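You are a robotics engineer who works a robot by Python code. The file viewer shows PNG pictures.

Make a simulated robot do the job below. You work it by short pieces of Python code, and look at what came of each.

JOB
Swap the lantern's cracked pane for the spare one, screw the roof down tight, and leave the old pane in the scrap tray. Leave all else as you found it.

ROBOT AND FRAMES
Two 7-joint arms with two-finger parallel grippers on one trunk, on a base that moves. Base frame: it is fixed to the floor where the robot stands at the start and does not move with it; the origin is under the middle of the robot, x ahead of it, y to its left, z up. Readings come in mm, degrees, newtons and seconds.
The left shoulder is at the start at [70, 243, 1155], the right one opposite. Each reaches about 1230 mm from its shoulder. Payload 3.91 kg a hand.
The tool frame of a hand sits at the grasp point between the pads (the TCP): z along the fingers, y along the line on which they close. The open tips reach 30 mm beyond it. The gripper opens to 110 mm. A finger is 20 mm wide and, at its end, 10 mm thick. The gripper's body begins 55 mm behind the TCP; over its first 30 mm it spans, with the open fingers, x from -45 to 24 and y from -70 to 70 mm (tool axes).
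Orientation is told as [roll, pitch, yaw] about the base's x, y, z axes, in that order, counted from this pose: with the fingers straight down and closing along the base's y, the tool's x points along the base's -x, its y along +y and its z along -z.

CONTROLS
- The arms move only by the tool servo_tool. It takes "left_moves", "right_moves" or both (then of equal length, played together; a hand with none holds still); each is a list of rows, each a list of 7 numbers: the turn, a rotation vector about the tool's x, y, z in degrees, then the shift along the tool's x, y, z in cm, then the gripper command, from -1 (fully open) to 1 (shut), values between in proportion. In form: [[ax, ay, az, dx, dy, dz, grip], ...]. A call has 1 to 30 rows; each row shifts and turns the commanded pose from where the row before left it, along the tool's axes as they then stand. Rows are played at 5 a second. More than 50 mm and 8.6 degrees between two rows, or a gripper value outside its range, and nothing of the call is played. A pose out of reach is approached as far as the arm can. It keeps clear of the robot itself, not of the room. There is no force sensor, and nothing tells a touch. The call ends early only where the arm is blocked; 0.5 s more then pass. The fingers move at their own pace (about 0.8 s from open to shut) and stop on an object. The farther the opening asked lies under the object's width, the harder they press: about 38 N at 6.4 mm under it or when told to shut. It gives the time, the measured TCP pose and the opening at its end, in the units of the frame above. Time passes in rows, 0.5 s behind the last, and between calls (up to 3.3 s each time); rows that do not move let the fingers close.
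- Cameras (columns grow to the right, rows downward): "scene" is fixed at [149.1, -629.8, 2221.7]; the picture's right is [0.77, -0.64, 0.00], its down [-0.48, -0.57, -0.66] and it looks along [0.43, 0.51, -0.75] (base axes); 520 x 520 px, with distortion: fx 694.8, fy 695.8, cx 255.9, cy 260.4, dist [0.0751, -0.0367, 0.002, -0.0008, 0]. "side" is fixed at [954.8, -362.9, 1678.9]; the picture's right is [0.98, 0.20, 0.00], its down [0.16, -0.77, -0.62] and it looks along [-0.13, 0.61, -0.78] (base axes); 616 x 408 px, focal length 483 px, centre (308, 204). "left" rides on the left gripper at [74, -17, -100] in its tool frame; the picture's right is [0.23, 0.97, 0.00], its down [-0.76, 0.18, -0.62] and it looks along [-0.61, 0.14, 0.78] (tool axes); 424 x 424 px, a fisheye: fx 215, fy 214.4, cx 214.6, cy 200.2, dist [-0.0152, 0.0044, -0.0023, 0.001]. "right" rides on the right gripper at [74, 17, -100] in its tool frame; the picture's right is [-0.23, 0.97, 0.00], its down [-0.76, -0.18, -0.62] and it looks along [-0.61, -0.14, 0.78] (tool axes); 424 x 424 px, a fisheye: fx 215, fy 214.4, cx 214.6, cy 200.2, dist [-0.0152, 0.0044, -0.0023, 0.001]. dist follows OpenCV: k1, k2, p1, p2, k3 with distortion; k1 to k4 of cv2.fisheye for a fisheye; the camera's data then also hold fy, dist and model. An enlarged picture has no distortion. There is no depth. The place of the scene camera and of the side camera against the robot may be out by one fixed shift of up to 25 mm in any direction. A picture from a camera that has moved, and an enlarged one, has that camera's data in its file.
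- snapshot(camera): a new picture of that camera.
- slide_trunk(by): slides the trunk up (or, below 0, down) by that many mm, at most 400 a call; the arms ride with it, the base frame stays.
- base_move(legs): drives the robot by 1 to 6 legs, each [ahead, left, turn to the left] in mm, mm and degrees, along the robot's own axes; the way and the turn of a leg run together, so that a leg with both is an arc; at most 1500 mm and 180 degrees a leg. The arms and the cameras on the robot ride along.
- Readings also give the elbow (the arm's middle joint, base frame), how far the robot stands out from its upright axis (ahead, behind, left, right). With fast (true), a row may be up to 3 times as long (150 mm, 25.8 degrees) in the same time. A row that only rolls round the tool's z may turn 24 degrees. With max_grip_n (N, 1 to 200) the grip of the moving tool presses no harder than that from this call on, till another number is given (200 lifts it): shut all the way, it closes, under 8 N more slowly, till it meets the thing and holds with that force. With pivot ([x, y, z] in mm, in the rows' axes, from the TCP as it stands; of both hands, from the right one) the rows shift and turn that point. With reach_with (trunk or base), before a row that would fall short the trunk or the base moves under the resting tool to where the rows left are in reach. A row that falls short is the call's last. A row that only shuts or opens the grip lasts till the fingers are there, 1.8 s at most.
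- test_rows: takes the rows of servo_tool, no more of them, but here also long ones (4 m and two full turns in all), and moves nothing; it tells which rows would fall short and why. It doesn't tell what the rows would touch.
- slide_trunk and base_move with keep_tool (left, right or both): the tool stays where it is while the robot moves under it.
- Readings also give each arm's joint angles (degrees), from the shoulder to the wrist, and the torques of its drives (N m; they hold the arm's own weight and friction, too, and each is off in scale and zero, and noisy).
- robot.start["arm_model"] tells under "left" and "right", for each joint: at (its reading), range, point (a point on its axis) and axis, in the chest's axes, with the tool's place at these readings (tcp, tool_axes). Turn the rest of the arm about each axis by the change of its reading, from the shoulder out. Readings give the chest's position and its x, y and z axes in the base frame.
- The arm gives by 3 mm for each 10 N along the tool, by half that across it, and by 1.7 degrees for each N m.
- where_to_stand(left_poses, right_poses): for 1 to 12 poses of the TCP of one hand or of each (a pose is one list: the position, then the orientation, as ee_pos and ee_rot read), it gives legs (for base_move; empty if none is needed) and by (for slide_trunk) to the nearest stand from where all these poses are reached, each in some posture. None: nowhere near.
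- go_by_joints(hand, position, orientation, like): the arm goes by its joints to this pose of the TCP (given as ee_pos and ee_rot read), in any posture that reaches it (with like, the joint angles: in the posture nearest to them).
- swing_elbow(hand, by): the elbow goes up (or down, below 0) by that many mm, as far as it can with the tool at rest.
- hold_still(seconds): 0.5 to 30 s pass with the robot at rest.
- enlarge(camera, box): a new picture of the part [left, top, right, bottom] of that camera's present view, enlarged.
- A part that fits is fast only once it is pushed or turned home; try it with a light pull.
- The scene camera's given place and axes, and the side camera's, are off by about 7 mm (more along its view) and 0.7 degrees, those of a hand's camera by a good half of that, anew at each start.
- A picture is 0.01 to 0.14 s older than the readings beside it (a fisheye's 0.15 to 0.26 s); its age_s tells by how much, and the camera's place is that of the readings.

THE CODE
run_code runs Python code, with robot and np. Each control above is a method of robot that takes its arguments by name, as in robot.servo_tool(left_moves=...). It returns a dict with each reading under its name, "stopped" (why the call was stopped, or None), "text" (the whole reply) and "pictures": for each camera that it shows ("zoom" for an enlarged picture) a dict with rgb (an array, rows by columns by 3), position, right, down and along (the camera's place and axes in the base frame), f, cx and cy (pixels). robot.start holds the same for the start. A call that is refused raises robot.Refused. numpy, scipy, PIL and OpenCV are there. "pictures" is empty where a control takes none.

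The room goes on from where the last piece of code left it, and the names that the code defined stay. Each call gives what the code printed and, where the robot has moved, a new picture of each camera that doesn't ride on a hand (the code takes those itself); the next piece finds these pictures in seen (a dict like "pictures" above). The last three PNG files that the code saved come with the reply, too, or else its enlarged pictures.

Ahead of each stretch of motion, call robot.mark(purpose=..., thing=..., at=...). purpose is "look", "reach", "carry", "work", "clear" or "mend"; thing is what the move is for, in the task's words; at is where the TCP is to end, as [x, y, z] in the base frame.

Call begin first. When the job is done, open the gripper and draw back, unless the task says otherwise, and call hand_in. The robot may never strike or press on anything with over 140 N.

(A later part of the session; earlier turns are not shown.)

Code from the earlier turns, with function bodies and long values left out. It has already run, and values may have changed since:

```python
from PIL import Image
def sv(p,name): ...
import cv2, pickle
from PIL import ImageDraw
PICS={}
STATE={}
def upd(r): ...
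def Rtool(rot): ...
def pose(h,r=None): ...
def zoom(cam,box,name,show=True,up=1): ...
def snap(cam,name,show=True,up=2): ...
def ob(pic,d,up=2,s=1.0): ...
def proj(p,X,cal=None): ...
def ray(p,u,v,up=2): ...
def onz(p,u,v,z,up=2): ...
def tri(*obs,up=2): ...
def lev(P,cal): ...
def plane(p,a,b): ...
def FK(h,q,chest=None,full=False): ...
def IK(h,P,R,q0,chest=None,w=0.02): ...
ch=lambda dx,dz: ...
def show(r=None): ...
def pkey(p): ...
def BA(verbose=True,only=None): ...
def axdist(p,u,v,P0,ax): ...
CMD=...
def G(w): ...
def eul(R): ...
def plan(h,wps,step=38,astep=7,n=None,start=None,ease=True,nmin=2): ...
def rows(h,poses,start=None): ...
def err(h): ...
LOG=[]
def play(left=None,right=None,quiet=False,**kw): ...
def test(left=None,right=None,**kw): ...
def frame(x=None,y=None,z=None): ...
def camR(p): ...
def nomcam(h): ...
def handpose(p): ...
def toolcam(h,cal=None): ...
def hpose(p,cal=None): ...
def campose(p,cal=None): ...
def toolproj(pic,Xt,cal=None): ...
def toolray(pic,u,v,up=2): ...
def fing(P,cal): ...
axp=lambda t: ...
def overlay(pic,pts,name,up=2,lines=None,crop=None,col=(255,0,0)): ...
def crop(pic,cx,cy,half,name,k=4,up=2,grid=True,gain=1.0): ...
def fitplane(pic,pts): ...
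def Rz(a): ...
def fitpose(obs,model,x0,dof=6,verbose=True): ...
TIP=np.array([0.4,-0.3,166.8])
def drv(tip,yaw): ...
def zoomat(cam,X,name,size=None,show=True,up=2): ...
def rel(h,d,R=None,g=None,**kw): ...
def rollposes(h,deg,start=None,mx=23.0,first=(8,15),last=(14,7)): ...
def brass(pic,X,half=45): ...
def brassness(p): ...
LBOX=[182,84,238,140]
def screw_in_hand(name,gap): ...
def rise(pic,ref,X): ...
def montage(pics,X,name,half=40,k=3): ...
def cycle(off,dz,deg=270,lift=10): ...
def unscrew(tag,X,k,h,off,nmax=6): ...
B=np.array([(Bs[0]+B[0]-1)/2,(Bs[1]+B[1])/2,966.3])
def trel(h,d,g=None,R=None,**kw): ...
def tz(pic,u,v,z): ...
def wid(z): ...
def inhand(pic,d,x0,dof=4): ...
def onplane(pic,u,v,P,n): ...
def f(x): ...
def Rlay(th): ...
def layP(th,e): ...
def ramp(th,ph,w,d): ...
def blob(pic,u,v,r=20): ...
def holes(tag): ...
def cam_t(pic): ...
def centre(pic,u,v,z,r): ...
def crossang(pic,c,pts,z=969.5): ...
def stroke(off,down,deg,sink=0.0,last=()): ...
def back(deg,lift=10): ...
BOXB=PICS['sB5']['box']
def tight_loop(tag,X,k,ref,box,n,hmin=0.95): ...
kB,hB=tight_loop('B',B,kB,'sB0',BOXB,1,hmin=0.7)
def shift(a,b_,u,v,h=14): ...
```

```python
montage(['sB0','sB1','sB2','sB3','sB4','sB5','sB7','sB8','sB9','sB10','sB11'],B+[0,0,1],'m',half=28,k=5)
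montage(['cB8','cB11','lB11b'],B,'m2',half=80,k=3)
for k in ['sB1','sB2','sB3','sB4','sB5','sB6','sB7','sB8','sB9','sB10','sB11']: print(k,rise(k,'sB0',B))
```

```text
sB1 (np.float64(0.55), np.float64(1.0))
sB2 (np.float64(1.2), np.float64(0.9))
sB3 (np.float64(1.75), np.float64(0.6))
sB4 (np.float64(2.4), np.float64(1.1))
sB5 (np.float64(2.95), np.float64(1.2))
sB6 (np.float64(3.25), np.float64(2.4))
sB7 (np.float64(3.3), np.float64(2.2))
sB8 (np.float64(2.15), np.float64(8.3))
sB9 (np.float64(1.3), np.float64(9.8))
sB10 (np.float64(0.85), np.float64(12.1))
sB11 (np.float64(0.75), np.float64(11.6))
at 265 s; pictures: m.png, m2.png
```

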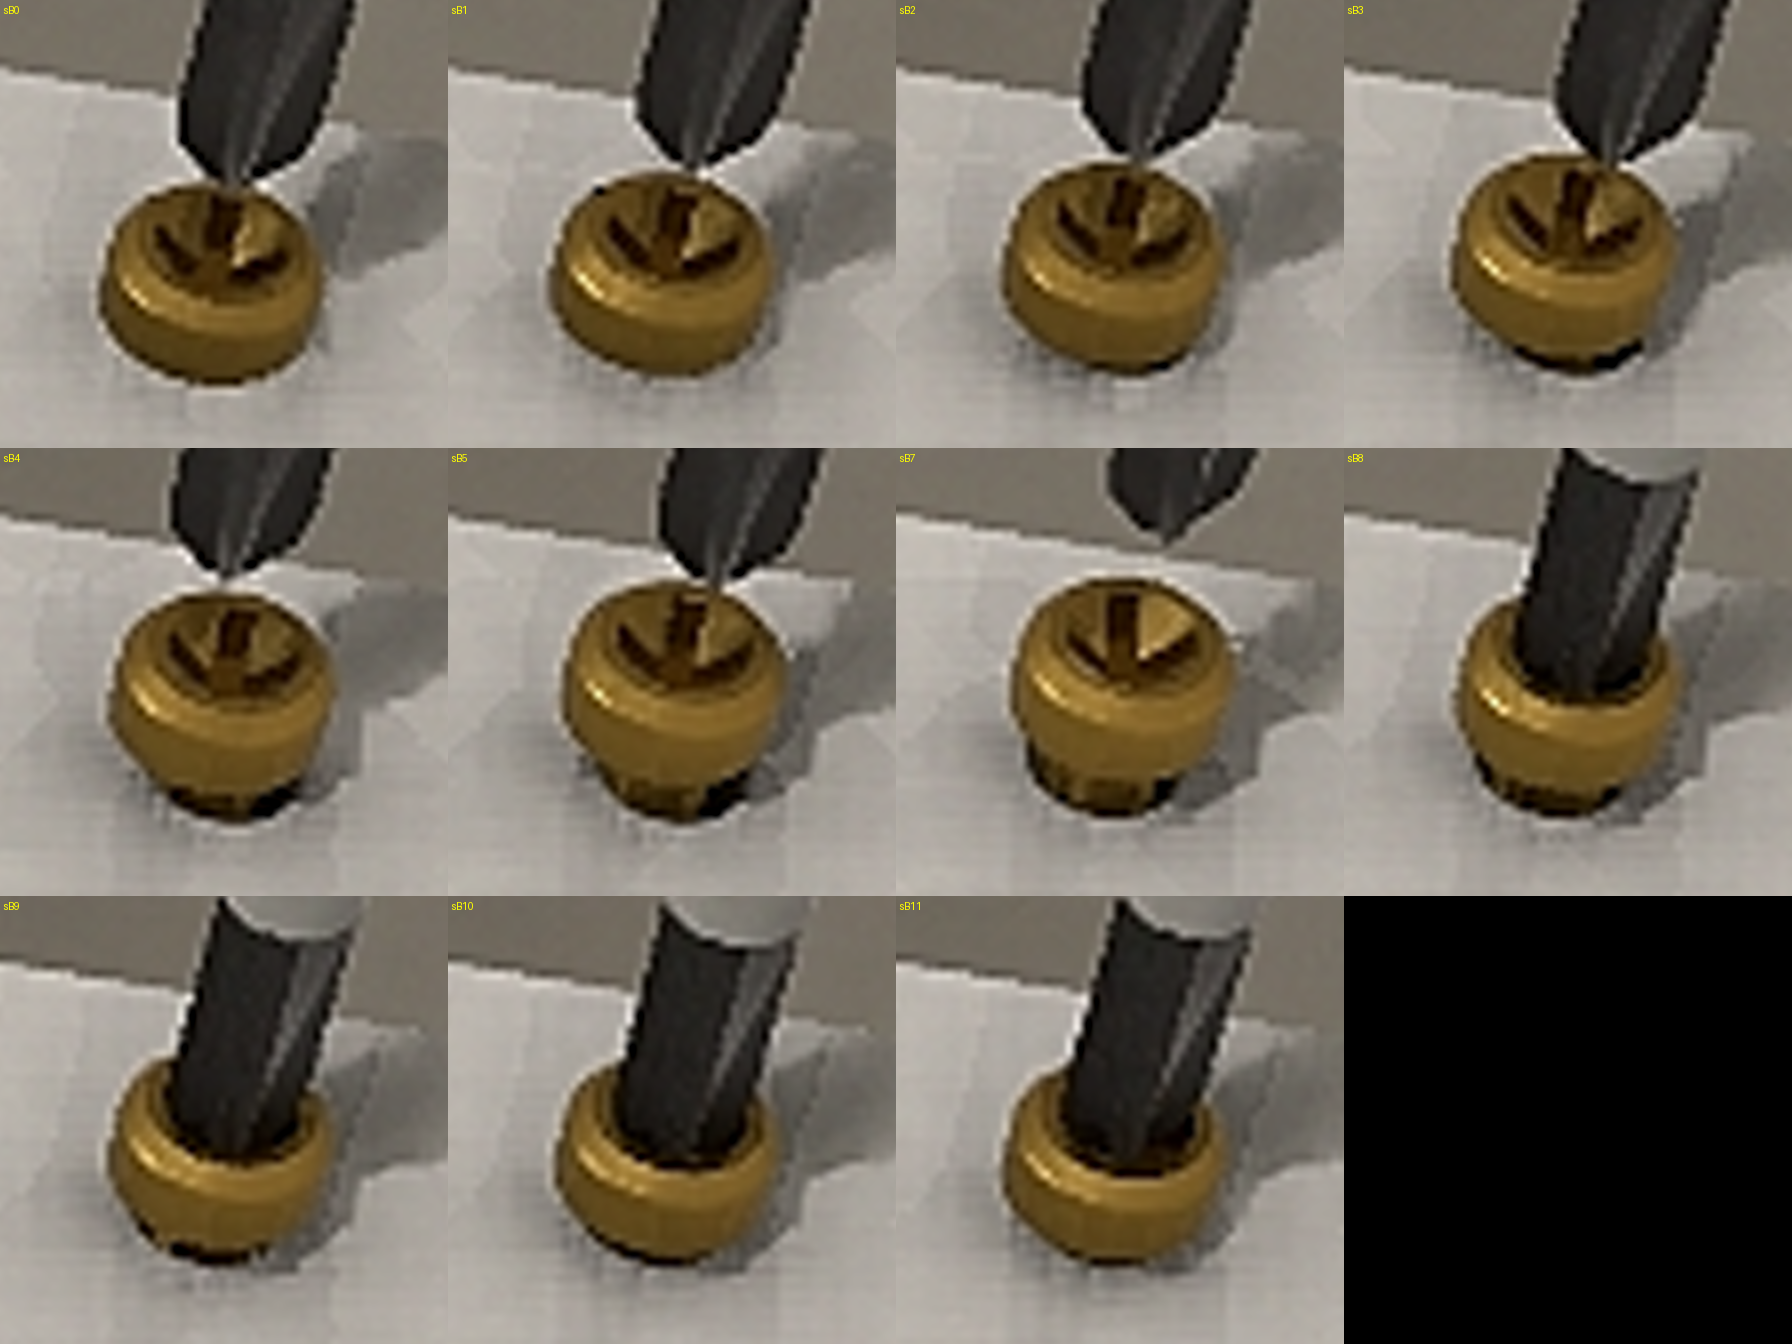

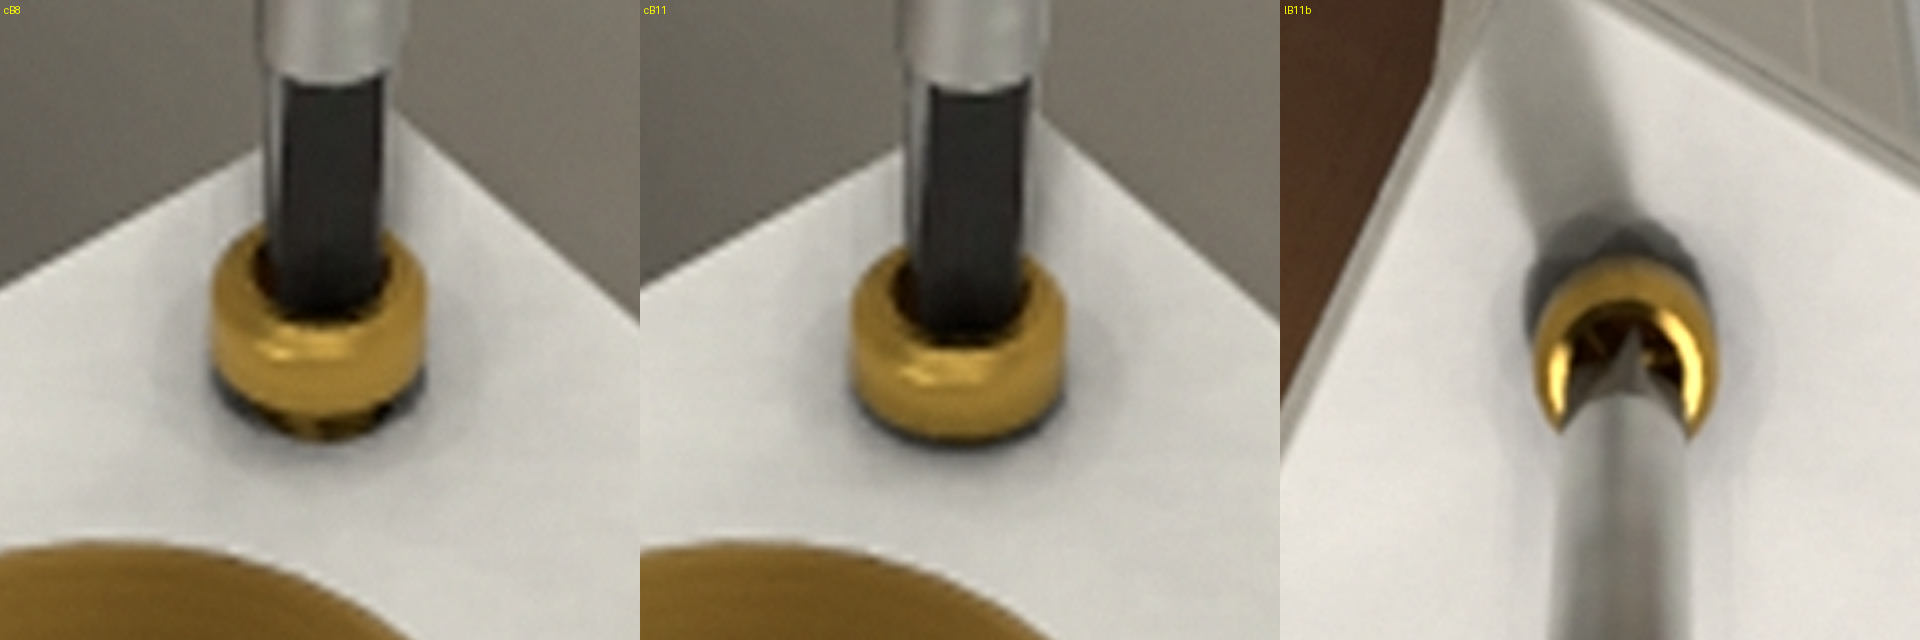

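```python
up=plan('left',[(CMD['left'][0]+[0,0,11],None,None)],n=2)
p=up+rollposes('left',240,start=up[-1],mx=23.9,first=(16,),last=(16,))
r=play(left=p)
off,w=screw_in_hand('lB12',5.0); print(off,w)
zoom('side',BOXB,'sB12',show=False); print(rise('sB12','sB0',B))
o=Image.new('RGB',(1600,800)); u,v=PICS['lB12']['uv']; print(u,v)
o.paste(crop('lB12',int(u),int(v),50,None,k=8,gain=1.5),(0,0)); u,v=(proj('sB12',B)+.5)*2; o.paste(crop('sB12',int(u),int(v),50,None,k=8,gain=1.5),(800,0)); o.save('m.png')
```

```text
t 268.1 left [1050.4  344.8 1143.1] [ 0.2  0.5 68.8] w 29.3 err [-0.96  0.73  4.  ] [-0.39  0.37 -0.2 ] 
   q [  84.8   51.5  -75.5   93.8   87.4 -100.3  110.5] tq [51.45  1.59 17.37  0.52  0.49  0.32  0.42] elb [ 647.   640.9 1248.1]
[-0.97 -0.45  0.  ] 44
(np.float64(1.15), np.float64(7.6))
435.5 455.9157303370786
at 268 s; pictures: scene, side, m.png
```

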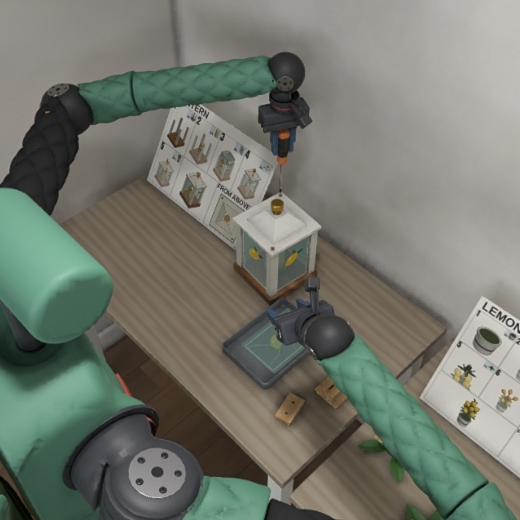

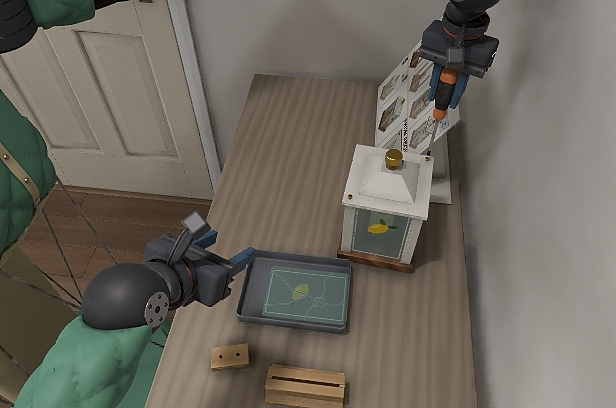

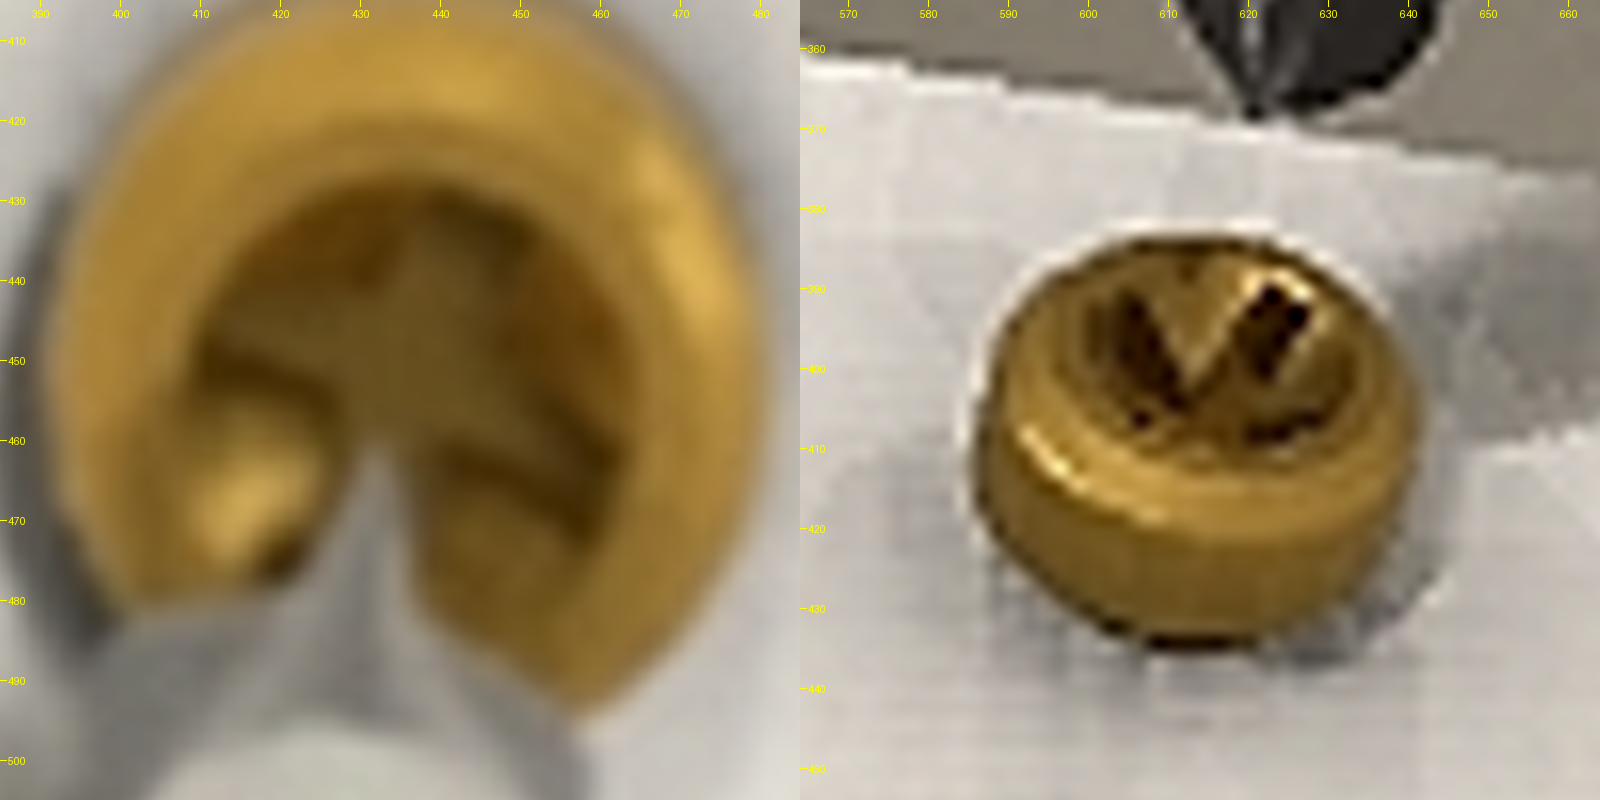

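```python
print(crossang('lB12',(435.5,458),[(409,449),(461,467),(446,429)],967.4))
print(crossang('sB12',(615,399.5),[(604,391),(626,391)],967.4))
off,w=screw_in_hand('lB12',8.6); print(off, hpose('lB12')[0], hpose('sB12')[0] if 0 else '', STATE['left_ee_pos'])
print([ (l['time'],l['left_ee_pos'],l['left_joint torques'][0]) for l in LOG if l['time']>240])
# tip by side + left pictures
print(onz('sB12',621.5,370,967.4+8.6), onz('sB12',615,399.5,967.4))
```

```text
(array([1049.63,  344.23,  967.4 ]), array([-26. , -26.7, -29.5]))
(array([1049.78,  344.21,  967.4 ]), array([-40.4, -35.7]))
[-0.81  0.49  0.  ] [1051.15  344.8  1142.86]  [1050.4, 344.8, 1143.1]
[(240.9, [1049.7, 343.6, 1142.7], 51.51), (244.6, [1050.1, 345.3, 1131.4], 46.3), (247.9, [1050.1, 346.2, 1140.9], 51.76), (251.4, [1049.9, 344.0, 1132.0], 48.04), (254.7, [1048.9, 345.1, 1139.9], 51.66), (258.2, [1050.6, 344.5, 1130.5], 50.7), (261.5, [1050.4, 344.2, 1139.8], 47.59), (265.0, [1052.1, 343.9, 1131.6], 48.61), (268.1, [1050.4, 344.8, 1143.1], 51.45)]
[1049.33  342.59  976.  ] [1049.78  344.21  967.4 ]
at 268 s; pictures: 431_zoom.png
```

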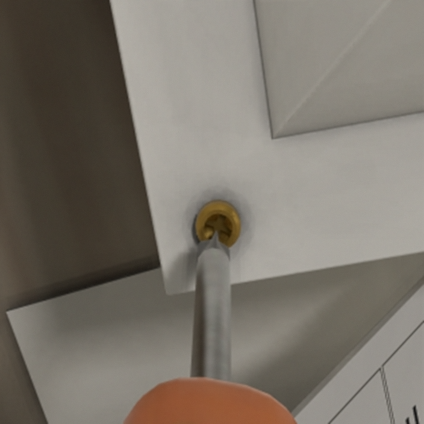

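```python
o=Image.new('RGB',(480*4,960))
for i,k in enumerate(['lB0' if 'lB0' in PICS else 'lB1','lB5','lB7','lB9','lB10','lB11','lB11b','lB12']):
    im=crop(k,430,480,60,None,k=4,gain=1.3); ImageDraw.Draw(im).text((200,30),k,fill=(255,0,0)); o.paste(im,(480*(i%4),480*(i//4)))
o.save('m.png')
C,d=toolray('lB12',432,460); print(C+d*(TIP[2]-C[2])/d[2])
```

```text
[  2.03  -0.06 166.8 ]
at 268 s; pictures: m.png
```

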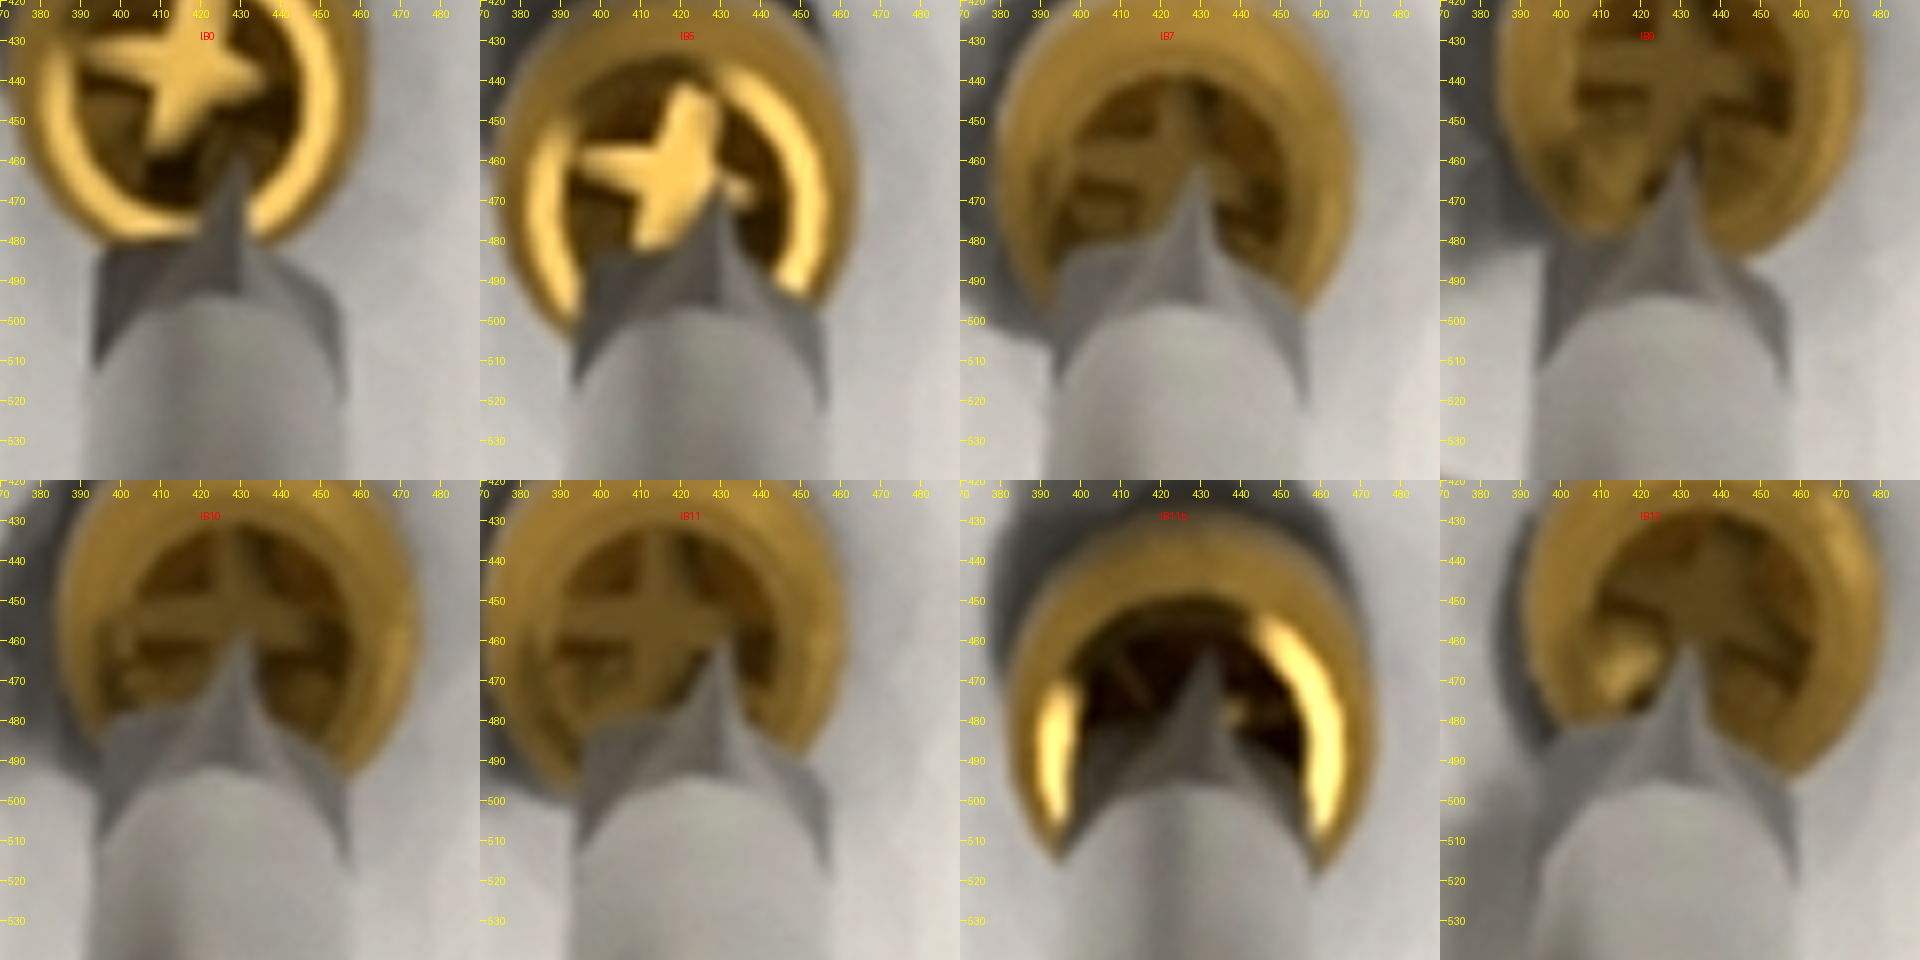

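```python
def resync(h='left'):
    CMD[h][0]=np.array(STATE[h+'_ee_pos'],float)
resync()
P,R,g=CMD['left']; R2=Rtool([0,0,60.5]); d=np.array([-0.5,0.2,0])
print(eul(R))
dn=[(P+d+[0,0,-4],R@Rz(5),g),(P+d+[0,0,-9],R2,g),(P+d+[0,0,-15.8],R2,g)]
st=rollposes('left',-255,start=dn[-1],mx=23.9,first=(7,),last=())
st=[(p+[0,0,-0.55*(i+1)/len(st)],r_,g_) for i,(p,r_,g_) in enumerate(st)]
r=play(left=dn+st)
zoom('side',BOXB,'sB13',show=False); print(rise('sB13','sB0',B),rise('sB13','sB11',B))
montage(['sB0','sB1','sB12','sB13'],B+[0,0,1],'m',half=28,k=5)
```

```text
[ 0.  0. 69.]
t 271.6 left [1049.6  345.  1130. ] [  0.   -0.2 165.8] w 29.3 err [-0.3   0.    3.25] [0.05 0.19 0.3 ] 
   q [  87.8   51.9  -80.3   93.9   89.   -97.8 -152.6] tq [41.61 -0.19 11.42 -0.65  0.44  0.53  0.49] elb [ 645.6  645.  1257.4]
(np.float64(0.3), np.float64(9.4)) (np.float64(-0.55), np.float64(2.3))
at 272 s; pictures: scene, side, m.png
```

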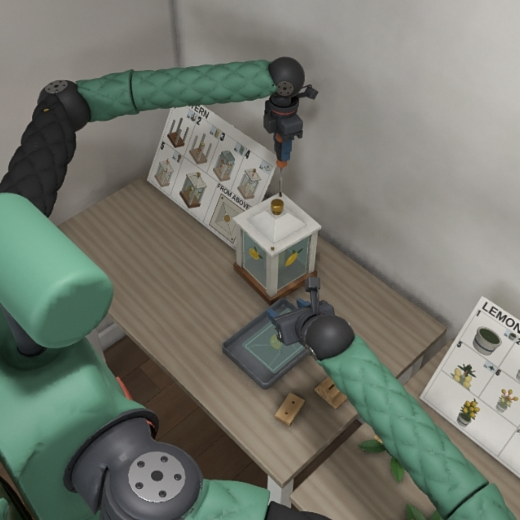

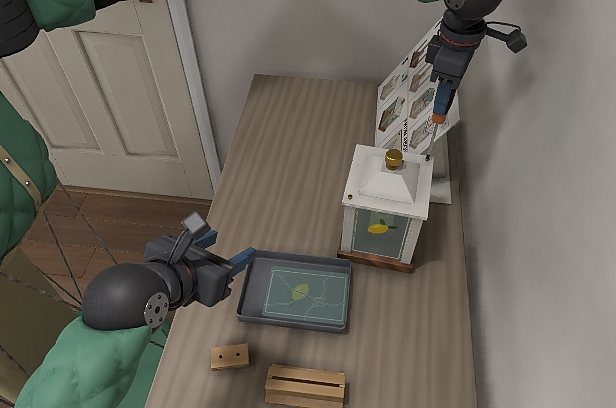

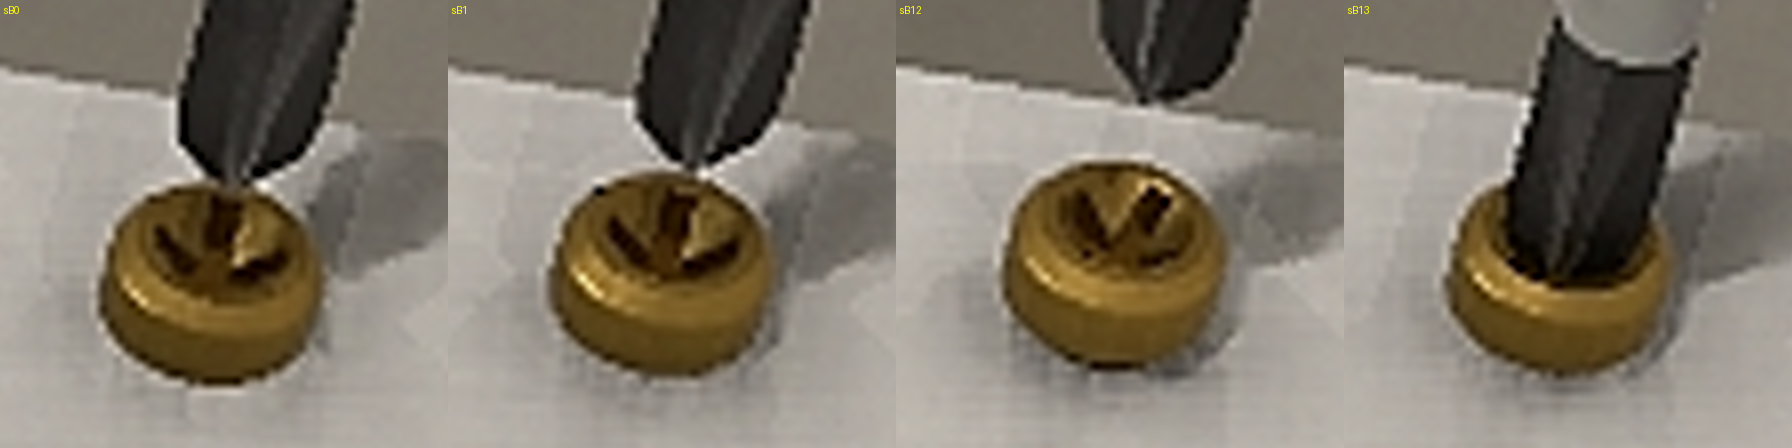

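```python
r=play(left=back(273,lift=11))
resync()
gap=CMD['left'][0][2]-166.8-966.9
off,w=screw_in_hand('lB14',gap-0.7); print(gap,off,w)
if np.linalg.norm(off)<2.5:
    down=CMD['left'][0][2]-(1130.0-5.0)
    r=play(left=stroke(off*0.65,down,170,0.4,last=(12,)))
    zoom('side',BOXB,'sB14',show=False); print(rise('sB14','sB0',B),rise('sB14','sB13',B))
    montage(['sB0','sB13','sB14','lB14'],B+[0,0,1],'m',half=28,k=5)
```

```text
t 275.2 left [1049.6  345.1 1136.8] [ 0.1  0.5 78.6] w 29.3 err [-0.3   0.1  -0.95] [-0.47  0.2   0.1 ] 
   q [ 87.5  51.8 -78.8  93.7  89.2 -99.  120.2] tq [50.99  0.45 17.5  -0.55  0.35  0.46  0.45] elb [ 646.6  644.5 1257.7]
3.1000000000000227 [0.93 0.53 0.  ] 45
t 277.8 left [1051.1  344.9 1129.6] [ -0.3  -0.1 -91.5] w 29.3 err [ 0.9  -0.54  5.  ] [-0.09  0.3  -0.  ] 
   q [ 88.1  51.8 -80.5  93.6  89.3 -97.9 -49.8] tq [41.8   0.45 11.88 -0.33  0.44  0.73  0.41] elb [ 648.6  646.  1258.4]
(np.float64(-0.25), np.float64(12.3)) (np.float64(-0.4), np.float64(2.7))
at 278 s; pictures: scene, side, m.png
```

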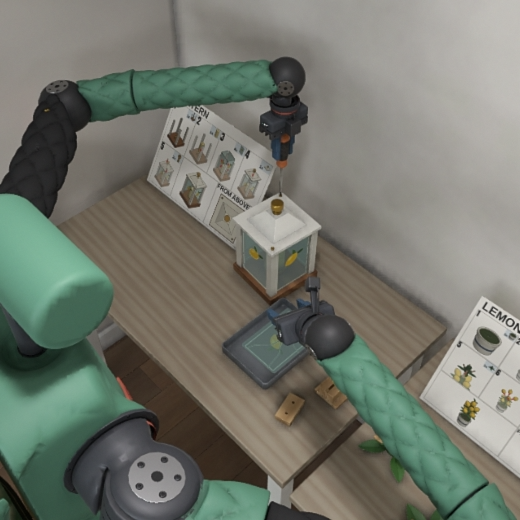

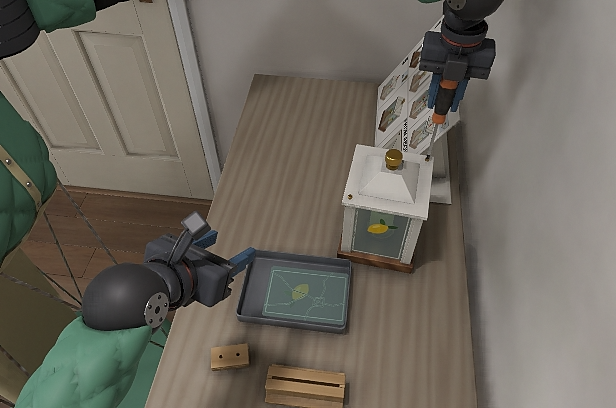

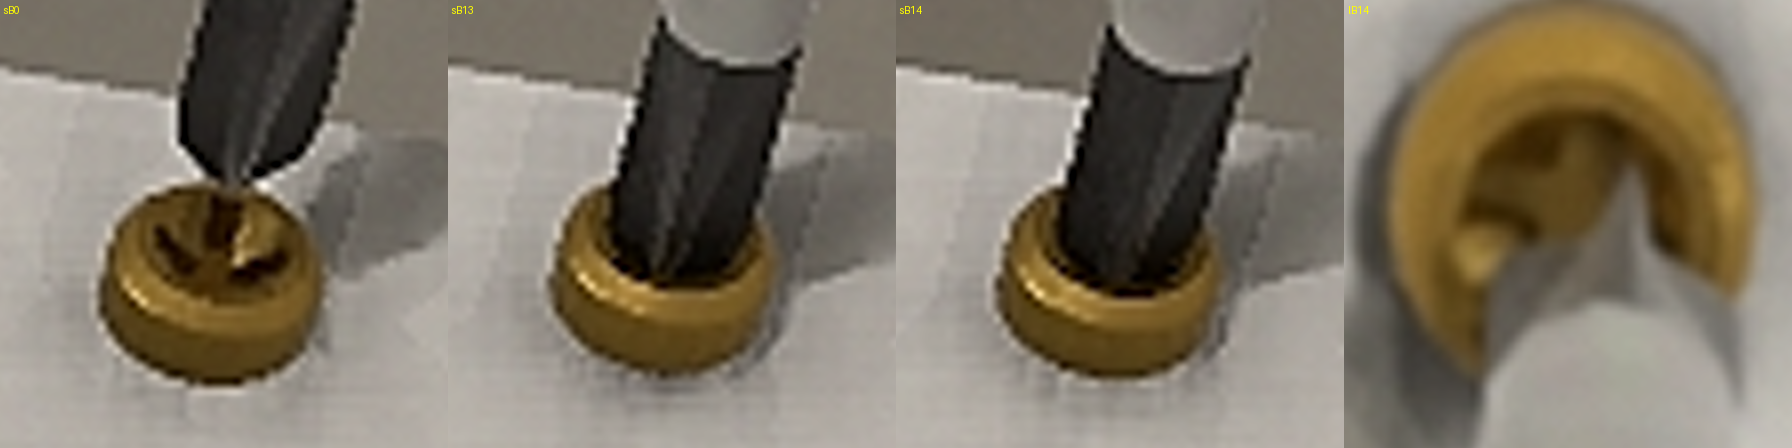

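```python
def nip(deg,dz=0.0,n=2):
    P,R,g=CMD['left']
    p=[(P+[0,0,dz],R@Rz(deg*(i+1)/n),g) for i in range(n)]
    r=play(left=p,quiet=True)
    print('t',r['time'],'yaw',r['left_ee_rot'],'cmd',round(eul(CMD['left'][1])[2],1),'pos',r['left_ee_pos'],'w',r['left_width'],'j7',r['left_joint angles'][6],'tq',np.array(r['left_joint torques']),r['stopped'])
    return r
r=nip(40,-2.0,n=3)
for i in range(4):
    if abs(r['left_joint torques'][6]-0.48)>0.17: break
    r=nip(16,0,n=1)
zoom('side',BOXB,'sB15',show=False); print(rise('sB15','sB14',B))
zoom('left',LBOX,'lB15',show=False); PICS['lB15']['uv']=(428,480)
montage(['sB0','sB14','sB15','lB15'],B+[0,0,1],'m',half=28,k=5)
```

```text
Traceback (most recent call last):
  File "code132", line 7, in <module>
    r=nip(40,-2.0,n=3)
  File "code132", line 4, in nip
    r=play(left=p,quiet=True)
  File "code16", line 37, in play
    r=upd(robot.servo_tool(**a,**kw))
          ~~~~~~~~~~~~~~~~^^^^^^^^^^
Refused: row 1 steps farther than a row can; nothing moved
at 278 s; pictures: scene, side
```

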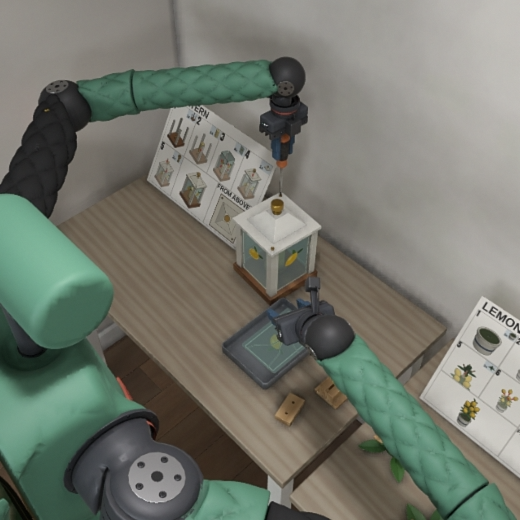

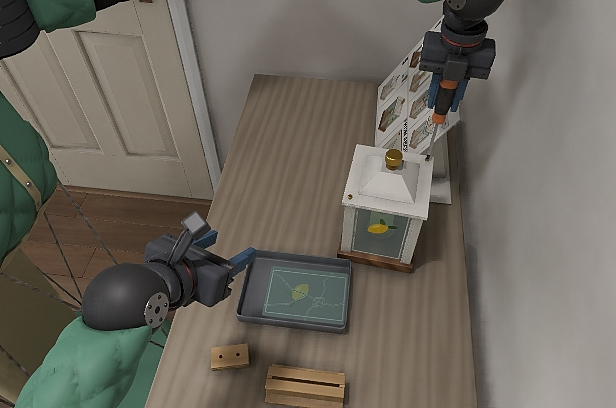

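```python
def nip(deg,dz=0.0,n=2):
    P,R,g=CMD['left']
    angs=[deg*(i+1)/n for i in range(n)] if not dz else list(np.linspace(min(6,deg),deg,n))
    p=[(P+[0,0,dz],R@Rz(a),g) for a in angs]
    r=play(left=p,quiet=True)
    print('t',r['time'],'yaw',r['left_ee_rot'],'cmd',round(eul(CMD['left'][1])[2],1),'pos',r['left_ee_pos'],'w',r['left_width'],'j7',r['left_joint angles'][6],'tq',np.array(r['left_joint torques']),r['stopped'])
    return r
r=nip(40,-2.0,n=3)
for i in range(4):
    if abs(r['left_joint torques'][6]-0.48)>0.17: break
    r=nip(16,0,n=1)
zoom('side',BOXB,'sB15',show=False); print(rise('sB15','sB14',B))
zoom('left',LBOX,'lB15',show=False); PICS['lB15']['uv']=(428,480)
montage(['sB0','sB14','sB15','lB15'],B+[0,0,1],'m',half=28,k=5)
```

```text
t 278.9 yaw [-0.2, -0.5, -131.4] cmd -131.5 pos [1050.5, 344.9, 1130.3] w 29.3 j7 -90.0 tq [40.31 -0.19 10.17 -0.69 -0.15  1.16  0.48] None
t 279.4 yaw [0.1, -0.6, -147.4] cmd -147.5 pos [1050.4, 345.2, 1130.2] w 29.3 j7 -105.9 tq [39.92 -0.66 10.78 -0.89 -0.01  1.12  0.45] None
t 280.0 yaw [-0.2, -0.4, -163.2] cmd -163.5 pos [1050.2, 344.4, 1130.2] w 29.3 j7 -121.6 tq [39.06 -0.77  9.63 -0.88  0.4   0.69  0.56] None
t 280.7 yaw [-0.1, -0.4, -179.3] cmd -179.5 pos [1051.1, 343.3, 1130.1] w 29.3 j7 -137.8 tq [40.96 -0.97 10.36 -0.95  0.2   0.99  0.5 ] None
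t 281.2 yaw [-0.1, -0.2, 164.7] cmd 164.5 pos [1050.2, 344.2, 1130.0] w 29.3 j7 -153.5 tq [39.82 -1.59 10.13 -0.76  0.38  0.9   0.6 ] None
(np.float64(-0.25), np.float64(4.4))
at 281 s; pictures: scene, side, m.png
```

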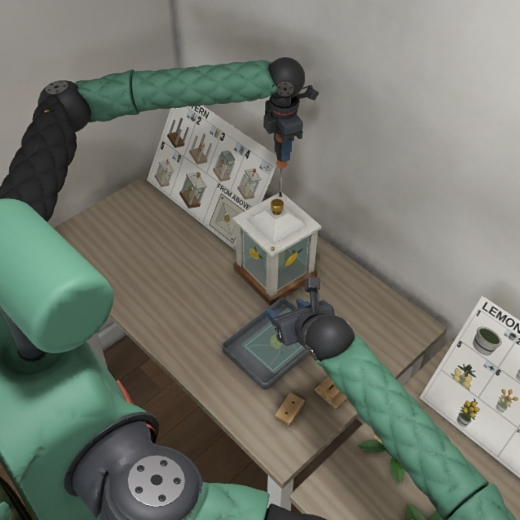

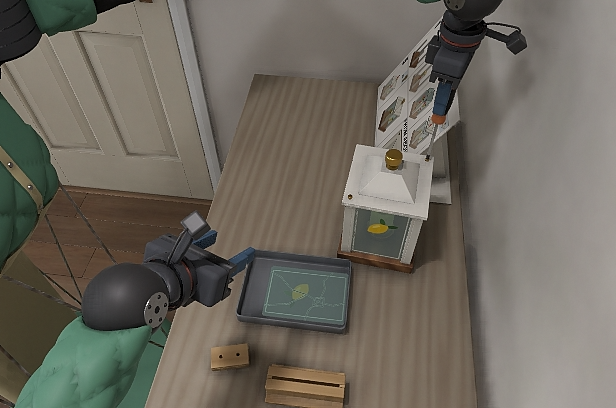

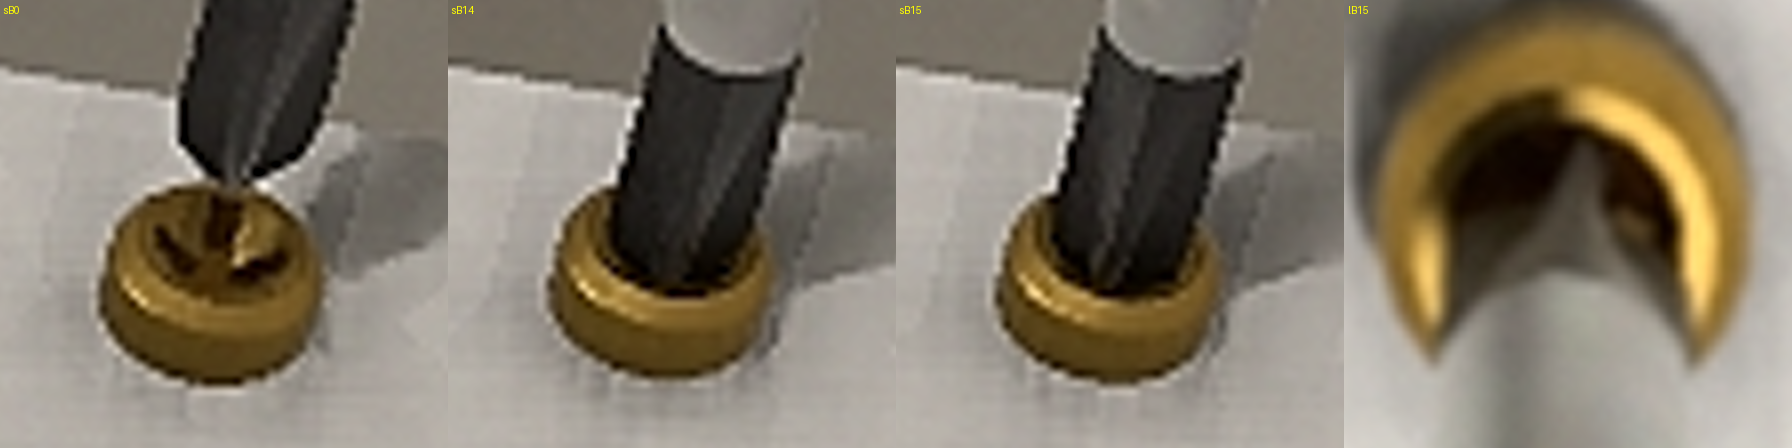

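```python
r=nip(15,0,n=1)
zoom('side',BOXB,'sB16',show=False); print(rise('sB16','sB15',B))
zoom('left',LBOX,'lB16',show=False); PICS['lB16']['uv']=(428,480)
montage(['sB15','sB16','lB15','lB16'],B+[0,0,1],'m',half=28,k=5)
tq=[zoom('left',LBOX,'tmp',show=False)['st']['left_joint torques'][6] for i in range(5)]; print(tq)
```

```text
t 281.7 yaw [0.1, -0.2, 149.8] cmd 149.5 pos [1050.3, 344.6, 1130.0] w 29.3 j7 -168.5 tq [39.87 -1.68 10.24 -0.51  0.08  1.03  0.64] None
(np.float64(-0.05), np.float64(2.2))
[0.64, 0.64, 0.64, 0.64, 0.64]
at 282 s; pictures: scene, side, m.png
```

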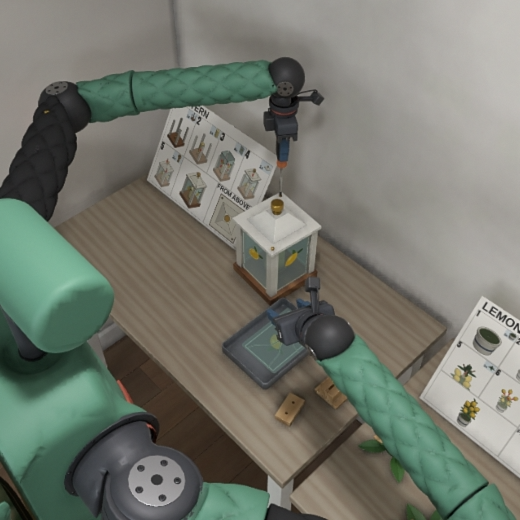

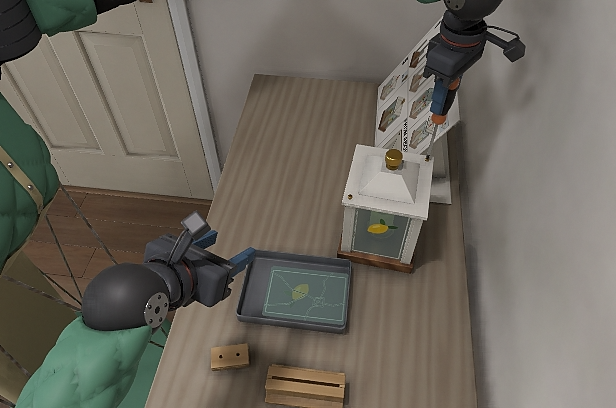

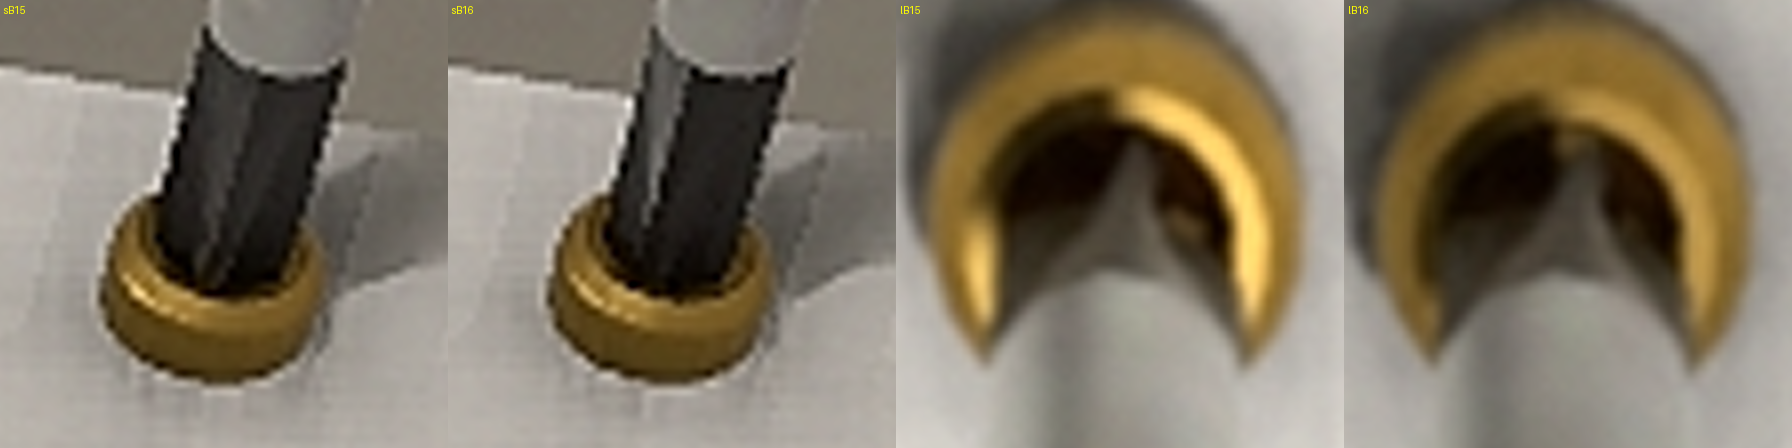

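```python
r=play(left=back(183,lift=14))
resync()
gap=CMD['left'][0][2]-166.8-966.3
off,w=screw_in_hand('lB17',gap-0.7); print(gap,off,w)
zoom('side',BOXB,'sB17',show=False); print(rise('sB17','sB0',B))
montage(['sB0','sB17','lB7','lB17'],B+[0,0,1],'m',half=28,k=5)
for j in robot.start['arm_model']['left']['joints'] if isinstance(robot.start['arm_model']['left'],dict) and 'joints' in robot.start['arm_model']['left'] else [robot.start['arm_model']['left']]: print(j)
```

```text
t 284.3 left [1051.   344.3 1136.8] [ -0.5   0.1 -27.6] w 29.3 err [ 0.8  -1.14  0.2 ] [-0.4   0.32 -0.1 ] 
   q [ 88.5  51.9 -79.9  93.7  89.7 -98.6  14.1] tq [50.75 -0.29 17.77 -0.61  0.51  0.35  0.42] elb [ 648.2  644.4 1258.3]
3.7000000000000455 [-0.47 -0.04  0.  ] 45
(np.float64(-0.15), np.float64(7.4))
{'at': [81.5, 61.82, -58.11, 118.1, 97.87, -113.12, 56.71], 'range': [[-66.0, 170.0], [-23.0, 147.0], [-147.0, 147.0], [2.0, 144.0], [-164.0, 164.0], [-115.0, 115.0], [-172.0, 172.0]], 'point': [[59.7, 154.7, 1.4], [59.7, 241.3, 1.5], [135.6, 384.3, -9.0], [342.9, 703.1, -17.9], [452.0, 602.0, 51.1], [621.2, 340.9, 186.9], [622.1, 341.0, 131.9]], 'axis': [[0.0, -1.0, -0.0011], [0.1391, -0.001, 0.9903], [-0.4677, -0.8815, 0.0648], [0.3431, -0.2486, -0.9058], [-0.4982, 0.7694, -0.3998], [-0.8358, -0.5489, -0.0148], [-0.0167, -0.0016, 0.9999]], 'slides': [False, False, False, False, False, False, False], 'tcp': [624.3, 341.2, -3.1], 'tool_axes': [[-0.9999, 0.0, -0.0167], [0.0, 1.0, 0.0016], [0.0167, 0.0016, -0.9999]]}
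at 284 s; pictures: scene, side, m.png
```

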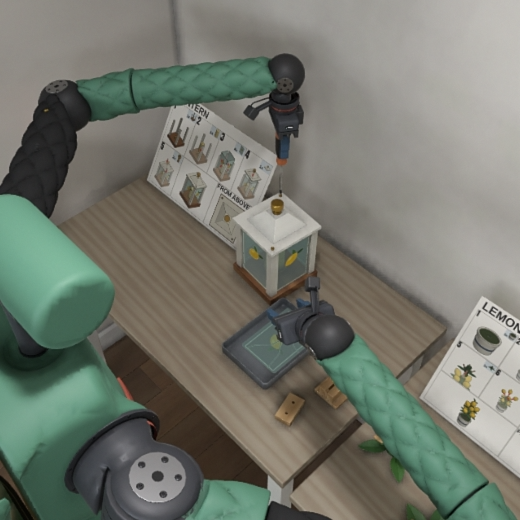

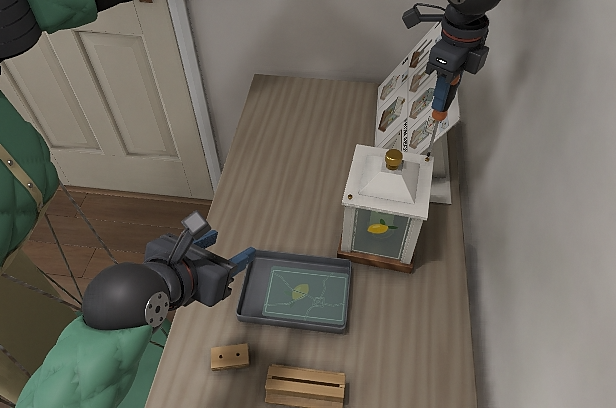

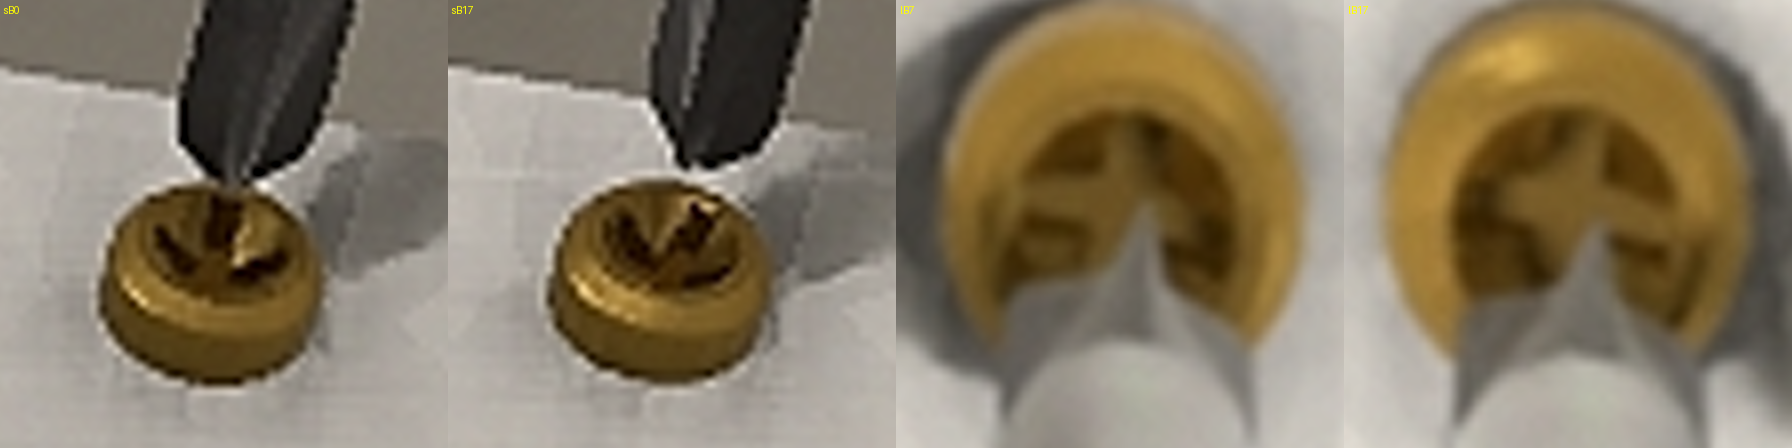

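```python
P,R,g=CMD['left']; d=np.r_[off[:2]*0.65,0]; down=P[2]-(1129.7-6.3)
p=[(P+d+[0,0,-3],R,g),(P+d+[0,0,-8],R,g),(P+d+[0,0,-down],R,g),(P+d+[0,0,-down],R@Rz(16),g)]
r=play(left=p)
for i in range(5):
    if abs(r['left_joint torques'][6]-0.47)>0.33 or r['left_ee_pos'][2]>1131.8: break
    r=nip(16,0,n=1)
zoom('side',BOXB,'sB18',show=False); print(rise('sB18','sB16',B))
zoom('left',LBOX,'lB18',show=False); PICS['lB18']['uv']=(428,480)
montage(['sB16','sB18','lB16','lB18'],B+[0,0,1],'m',half=28,k=5)
```

```text
t 285.6 left [1050.7  344.6 1130.2] [ -0.4   0.3 -43.2] w 29.3 err [0.01 0.33 6.8 ] [-0.08  0.49  0.3 ] 
   q [ 88.9  51.8 -81.1  93.5  89.8 -98.   -1.6] tq [41.98  0.63 11.06 -0.79  0.19  0.86  0.44] elb [ 647.3  644.  1257.5]
t 286.3 yaw [-0.2, 0.3, -59.6] cmd -59.5 pos [1050.4, 344.1, 1130.2] w 29.3 j7 -17.7 tq [41.77  1.03 11.04 -0.88  0.36  0.45  0.45] None
t 286.9 yaw [-0.3, 0.3, -75.5] cmd -75.5 pos [1050.7, 344.1, 1130.1] w 29.3 j7 -33.8 tq [41.46 -0.24 11.25 -1.12  0.34  0.92  0.47] None
t 287.5 yaw [-0.2, 0.2, -91.2] cmd -91.5 pos [1050.3, 344.1, 1130.1] w 29.3 j7 -49.4 tq [41.3   0.22 11.36 -0.07  0.19  0.74  0.46] None
t 288.1 yaw [-0.3, 0.1, -107.2] cmd -107.5 pos [1050.3, 344.2, 1130.1] w 29.3 j7 -65.5 tq [41.32 -0.6  10.76 -0.95  0.37  0.46  0.34] None
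t 288.7 yaw [-0.3, 0.1, -122.9] cmd -123.5 pos [1050.4, 344.1, 1130.1] w 29.3 j7 -81.2 tq [41.1  -0.2  11.95 -0.4   0.41  0.81  0.27] None
(np.float64(-0.15), np.float64(3.1))
at 289 s; pictures: scene, side, m.png
```

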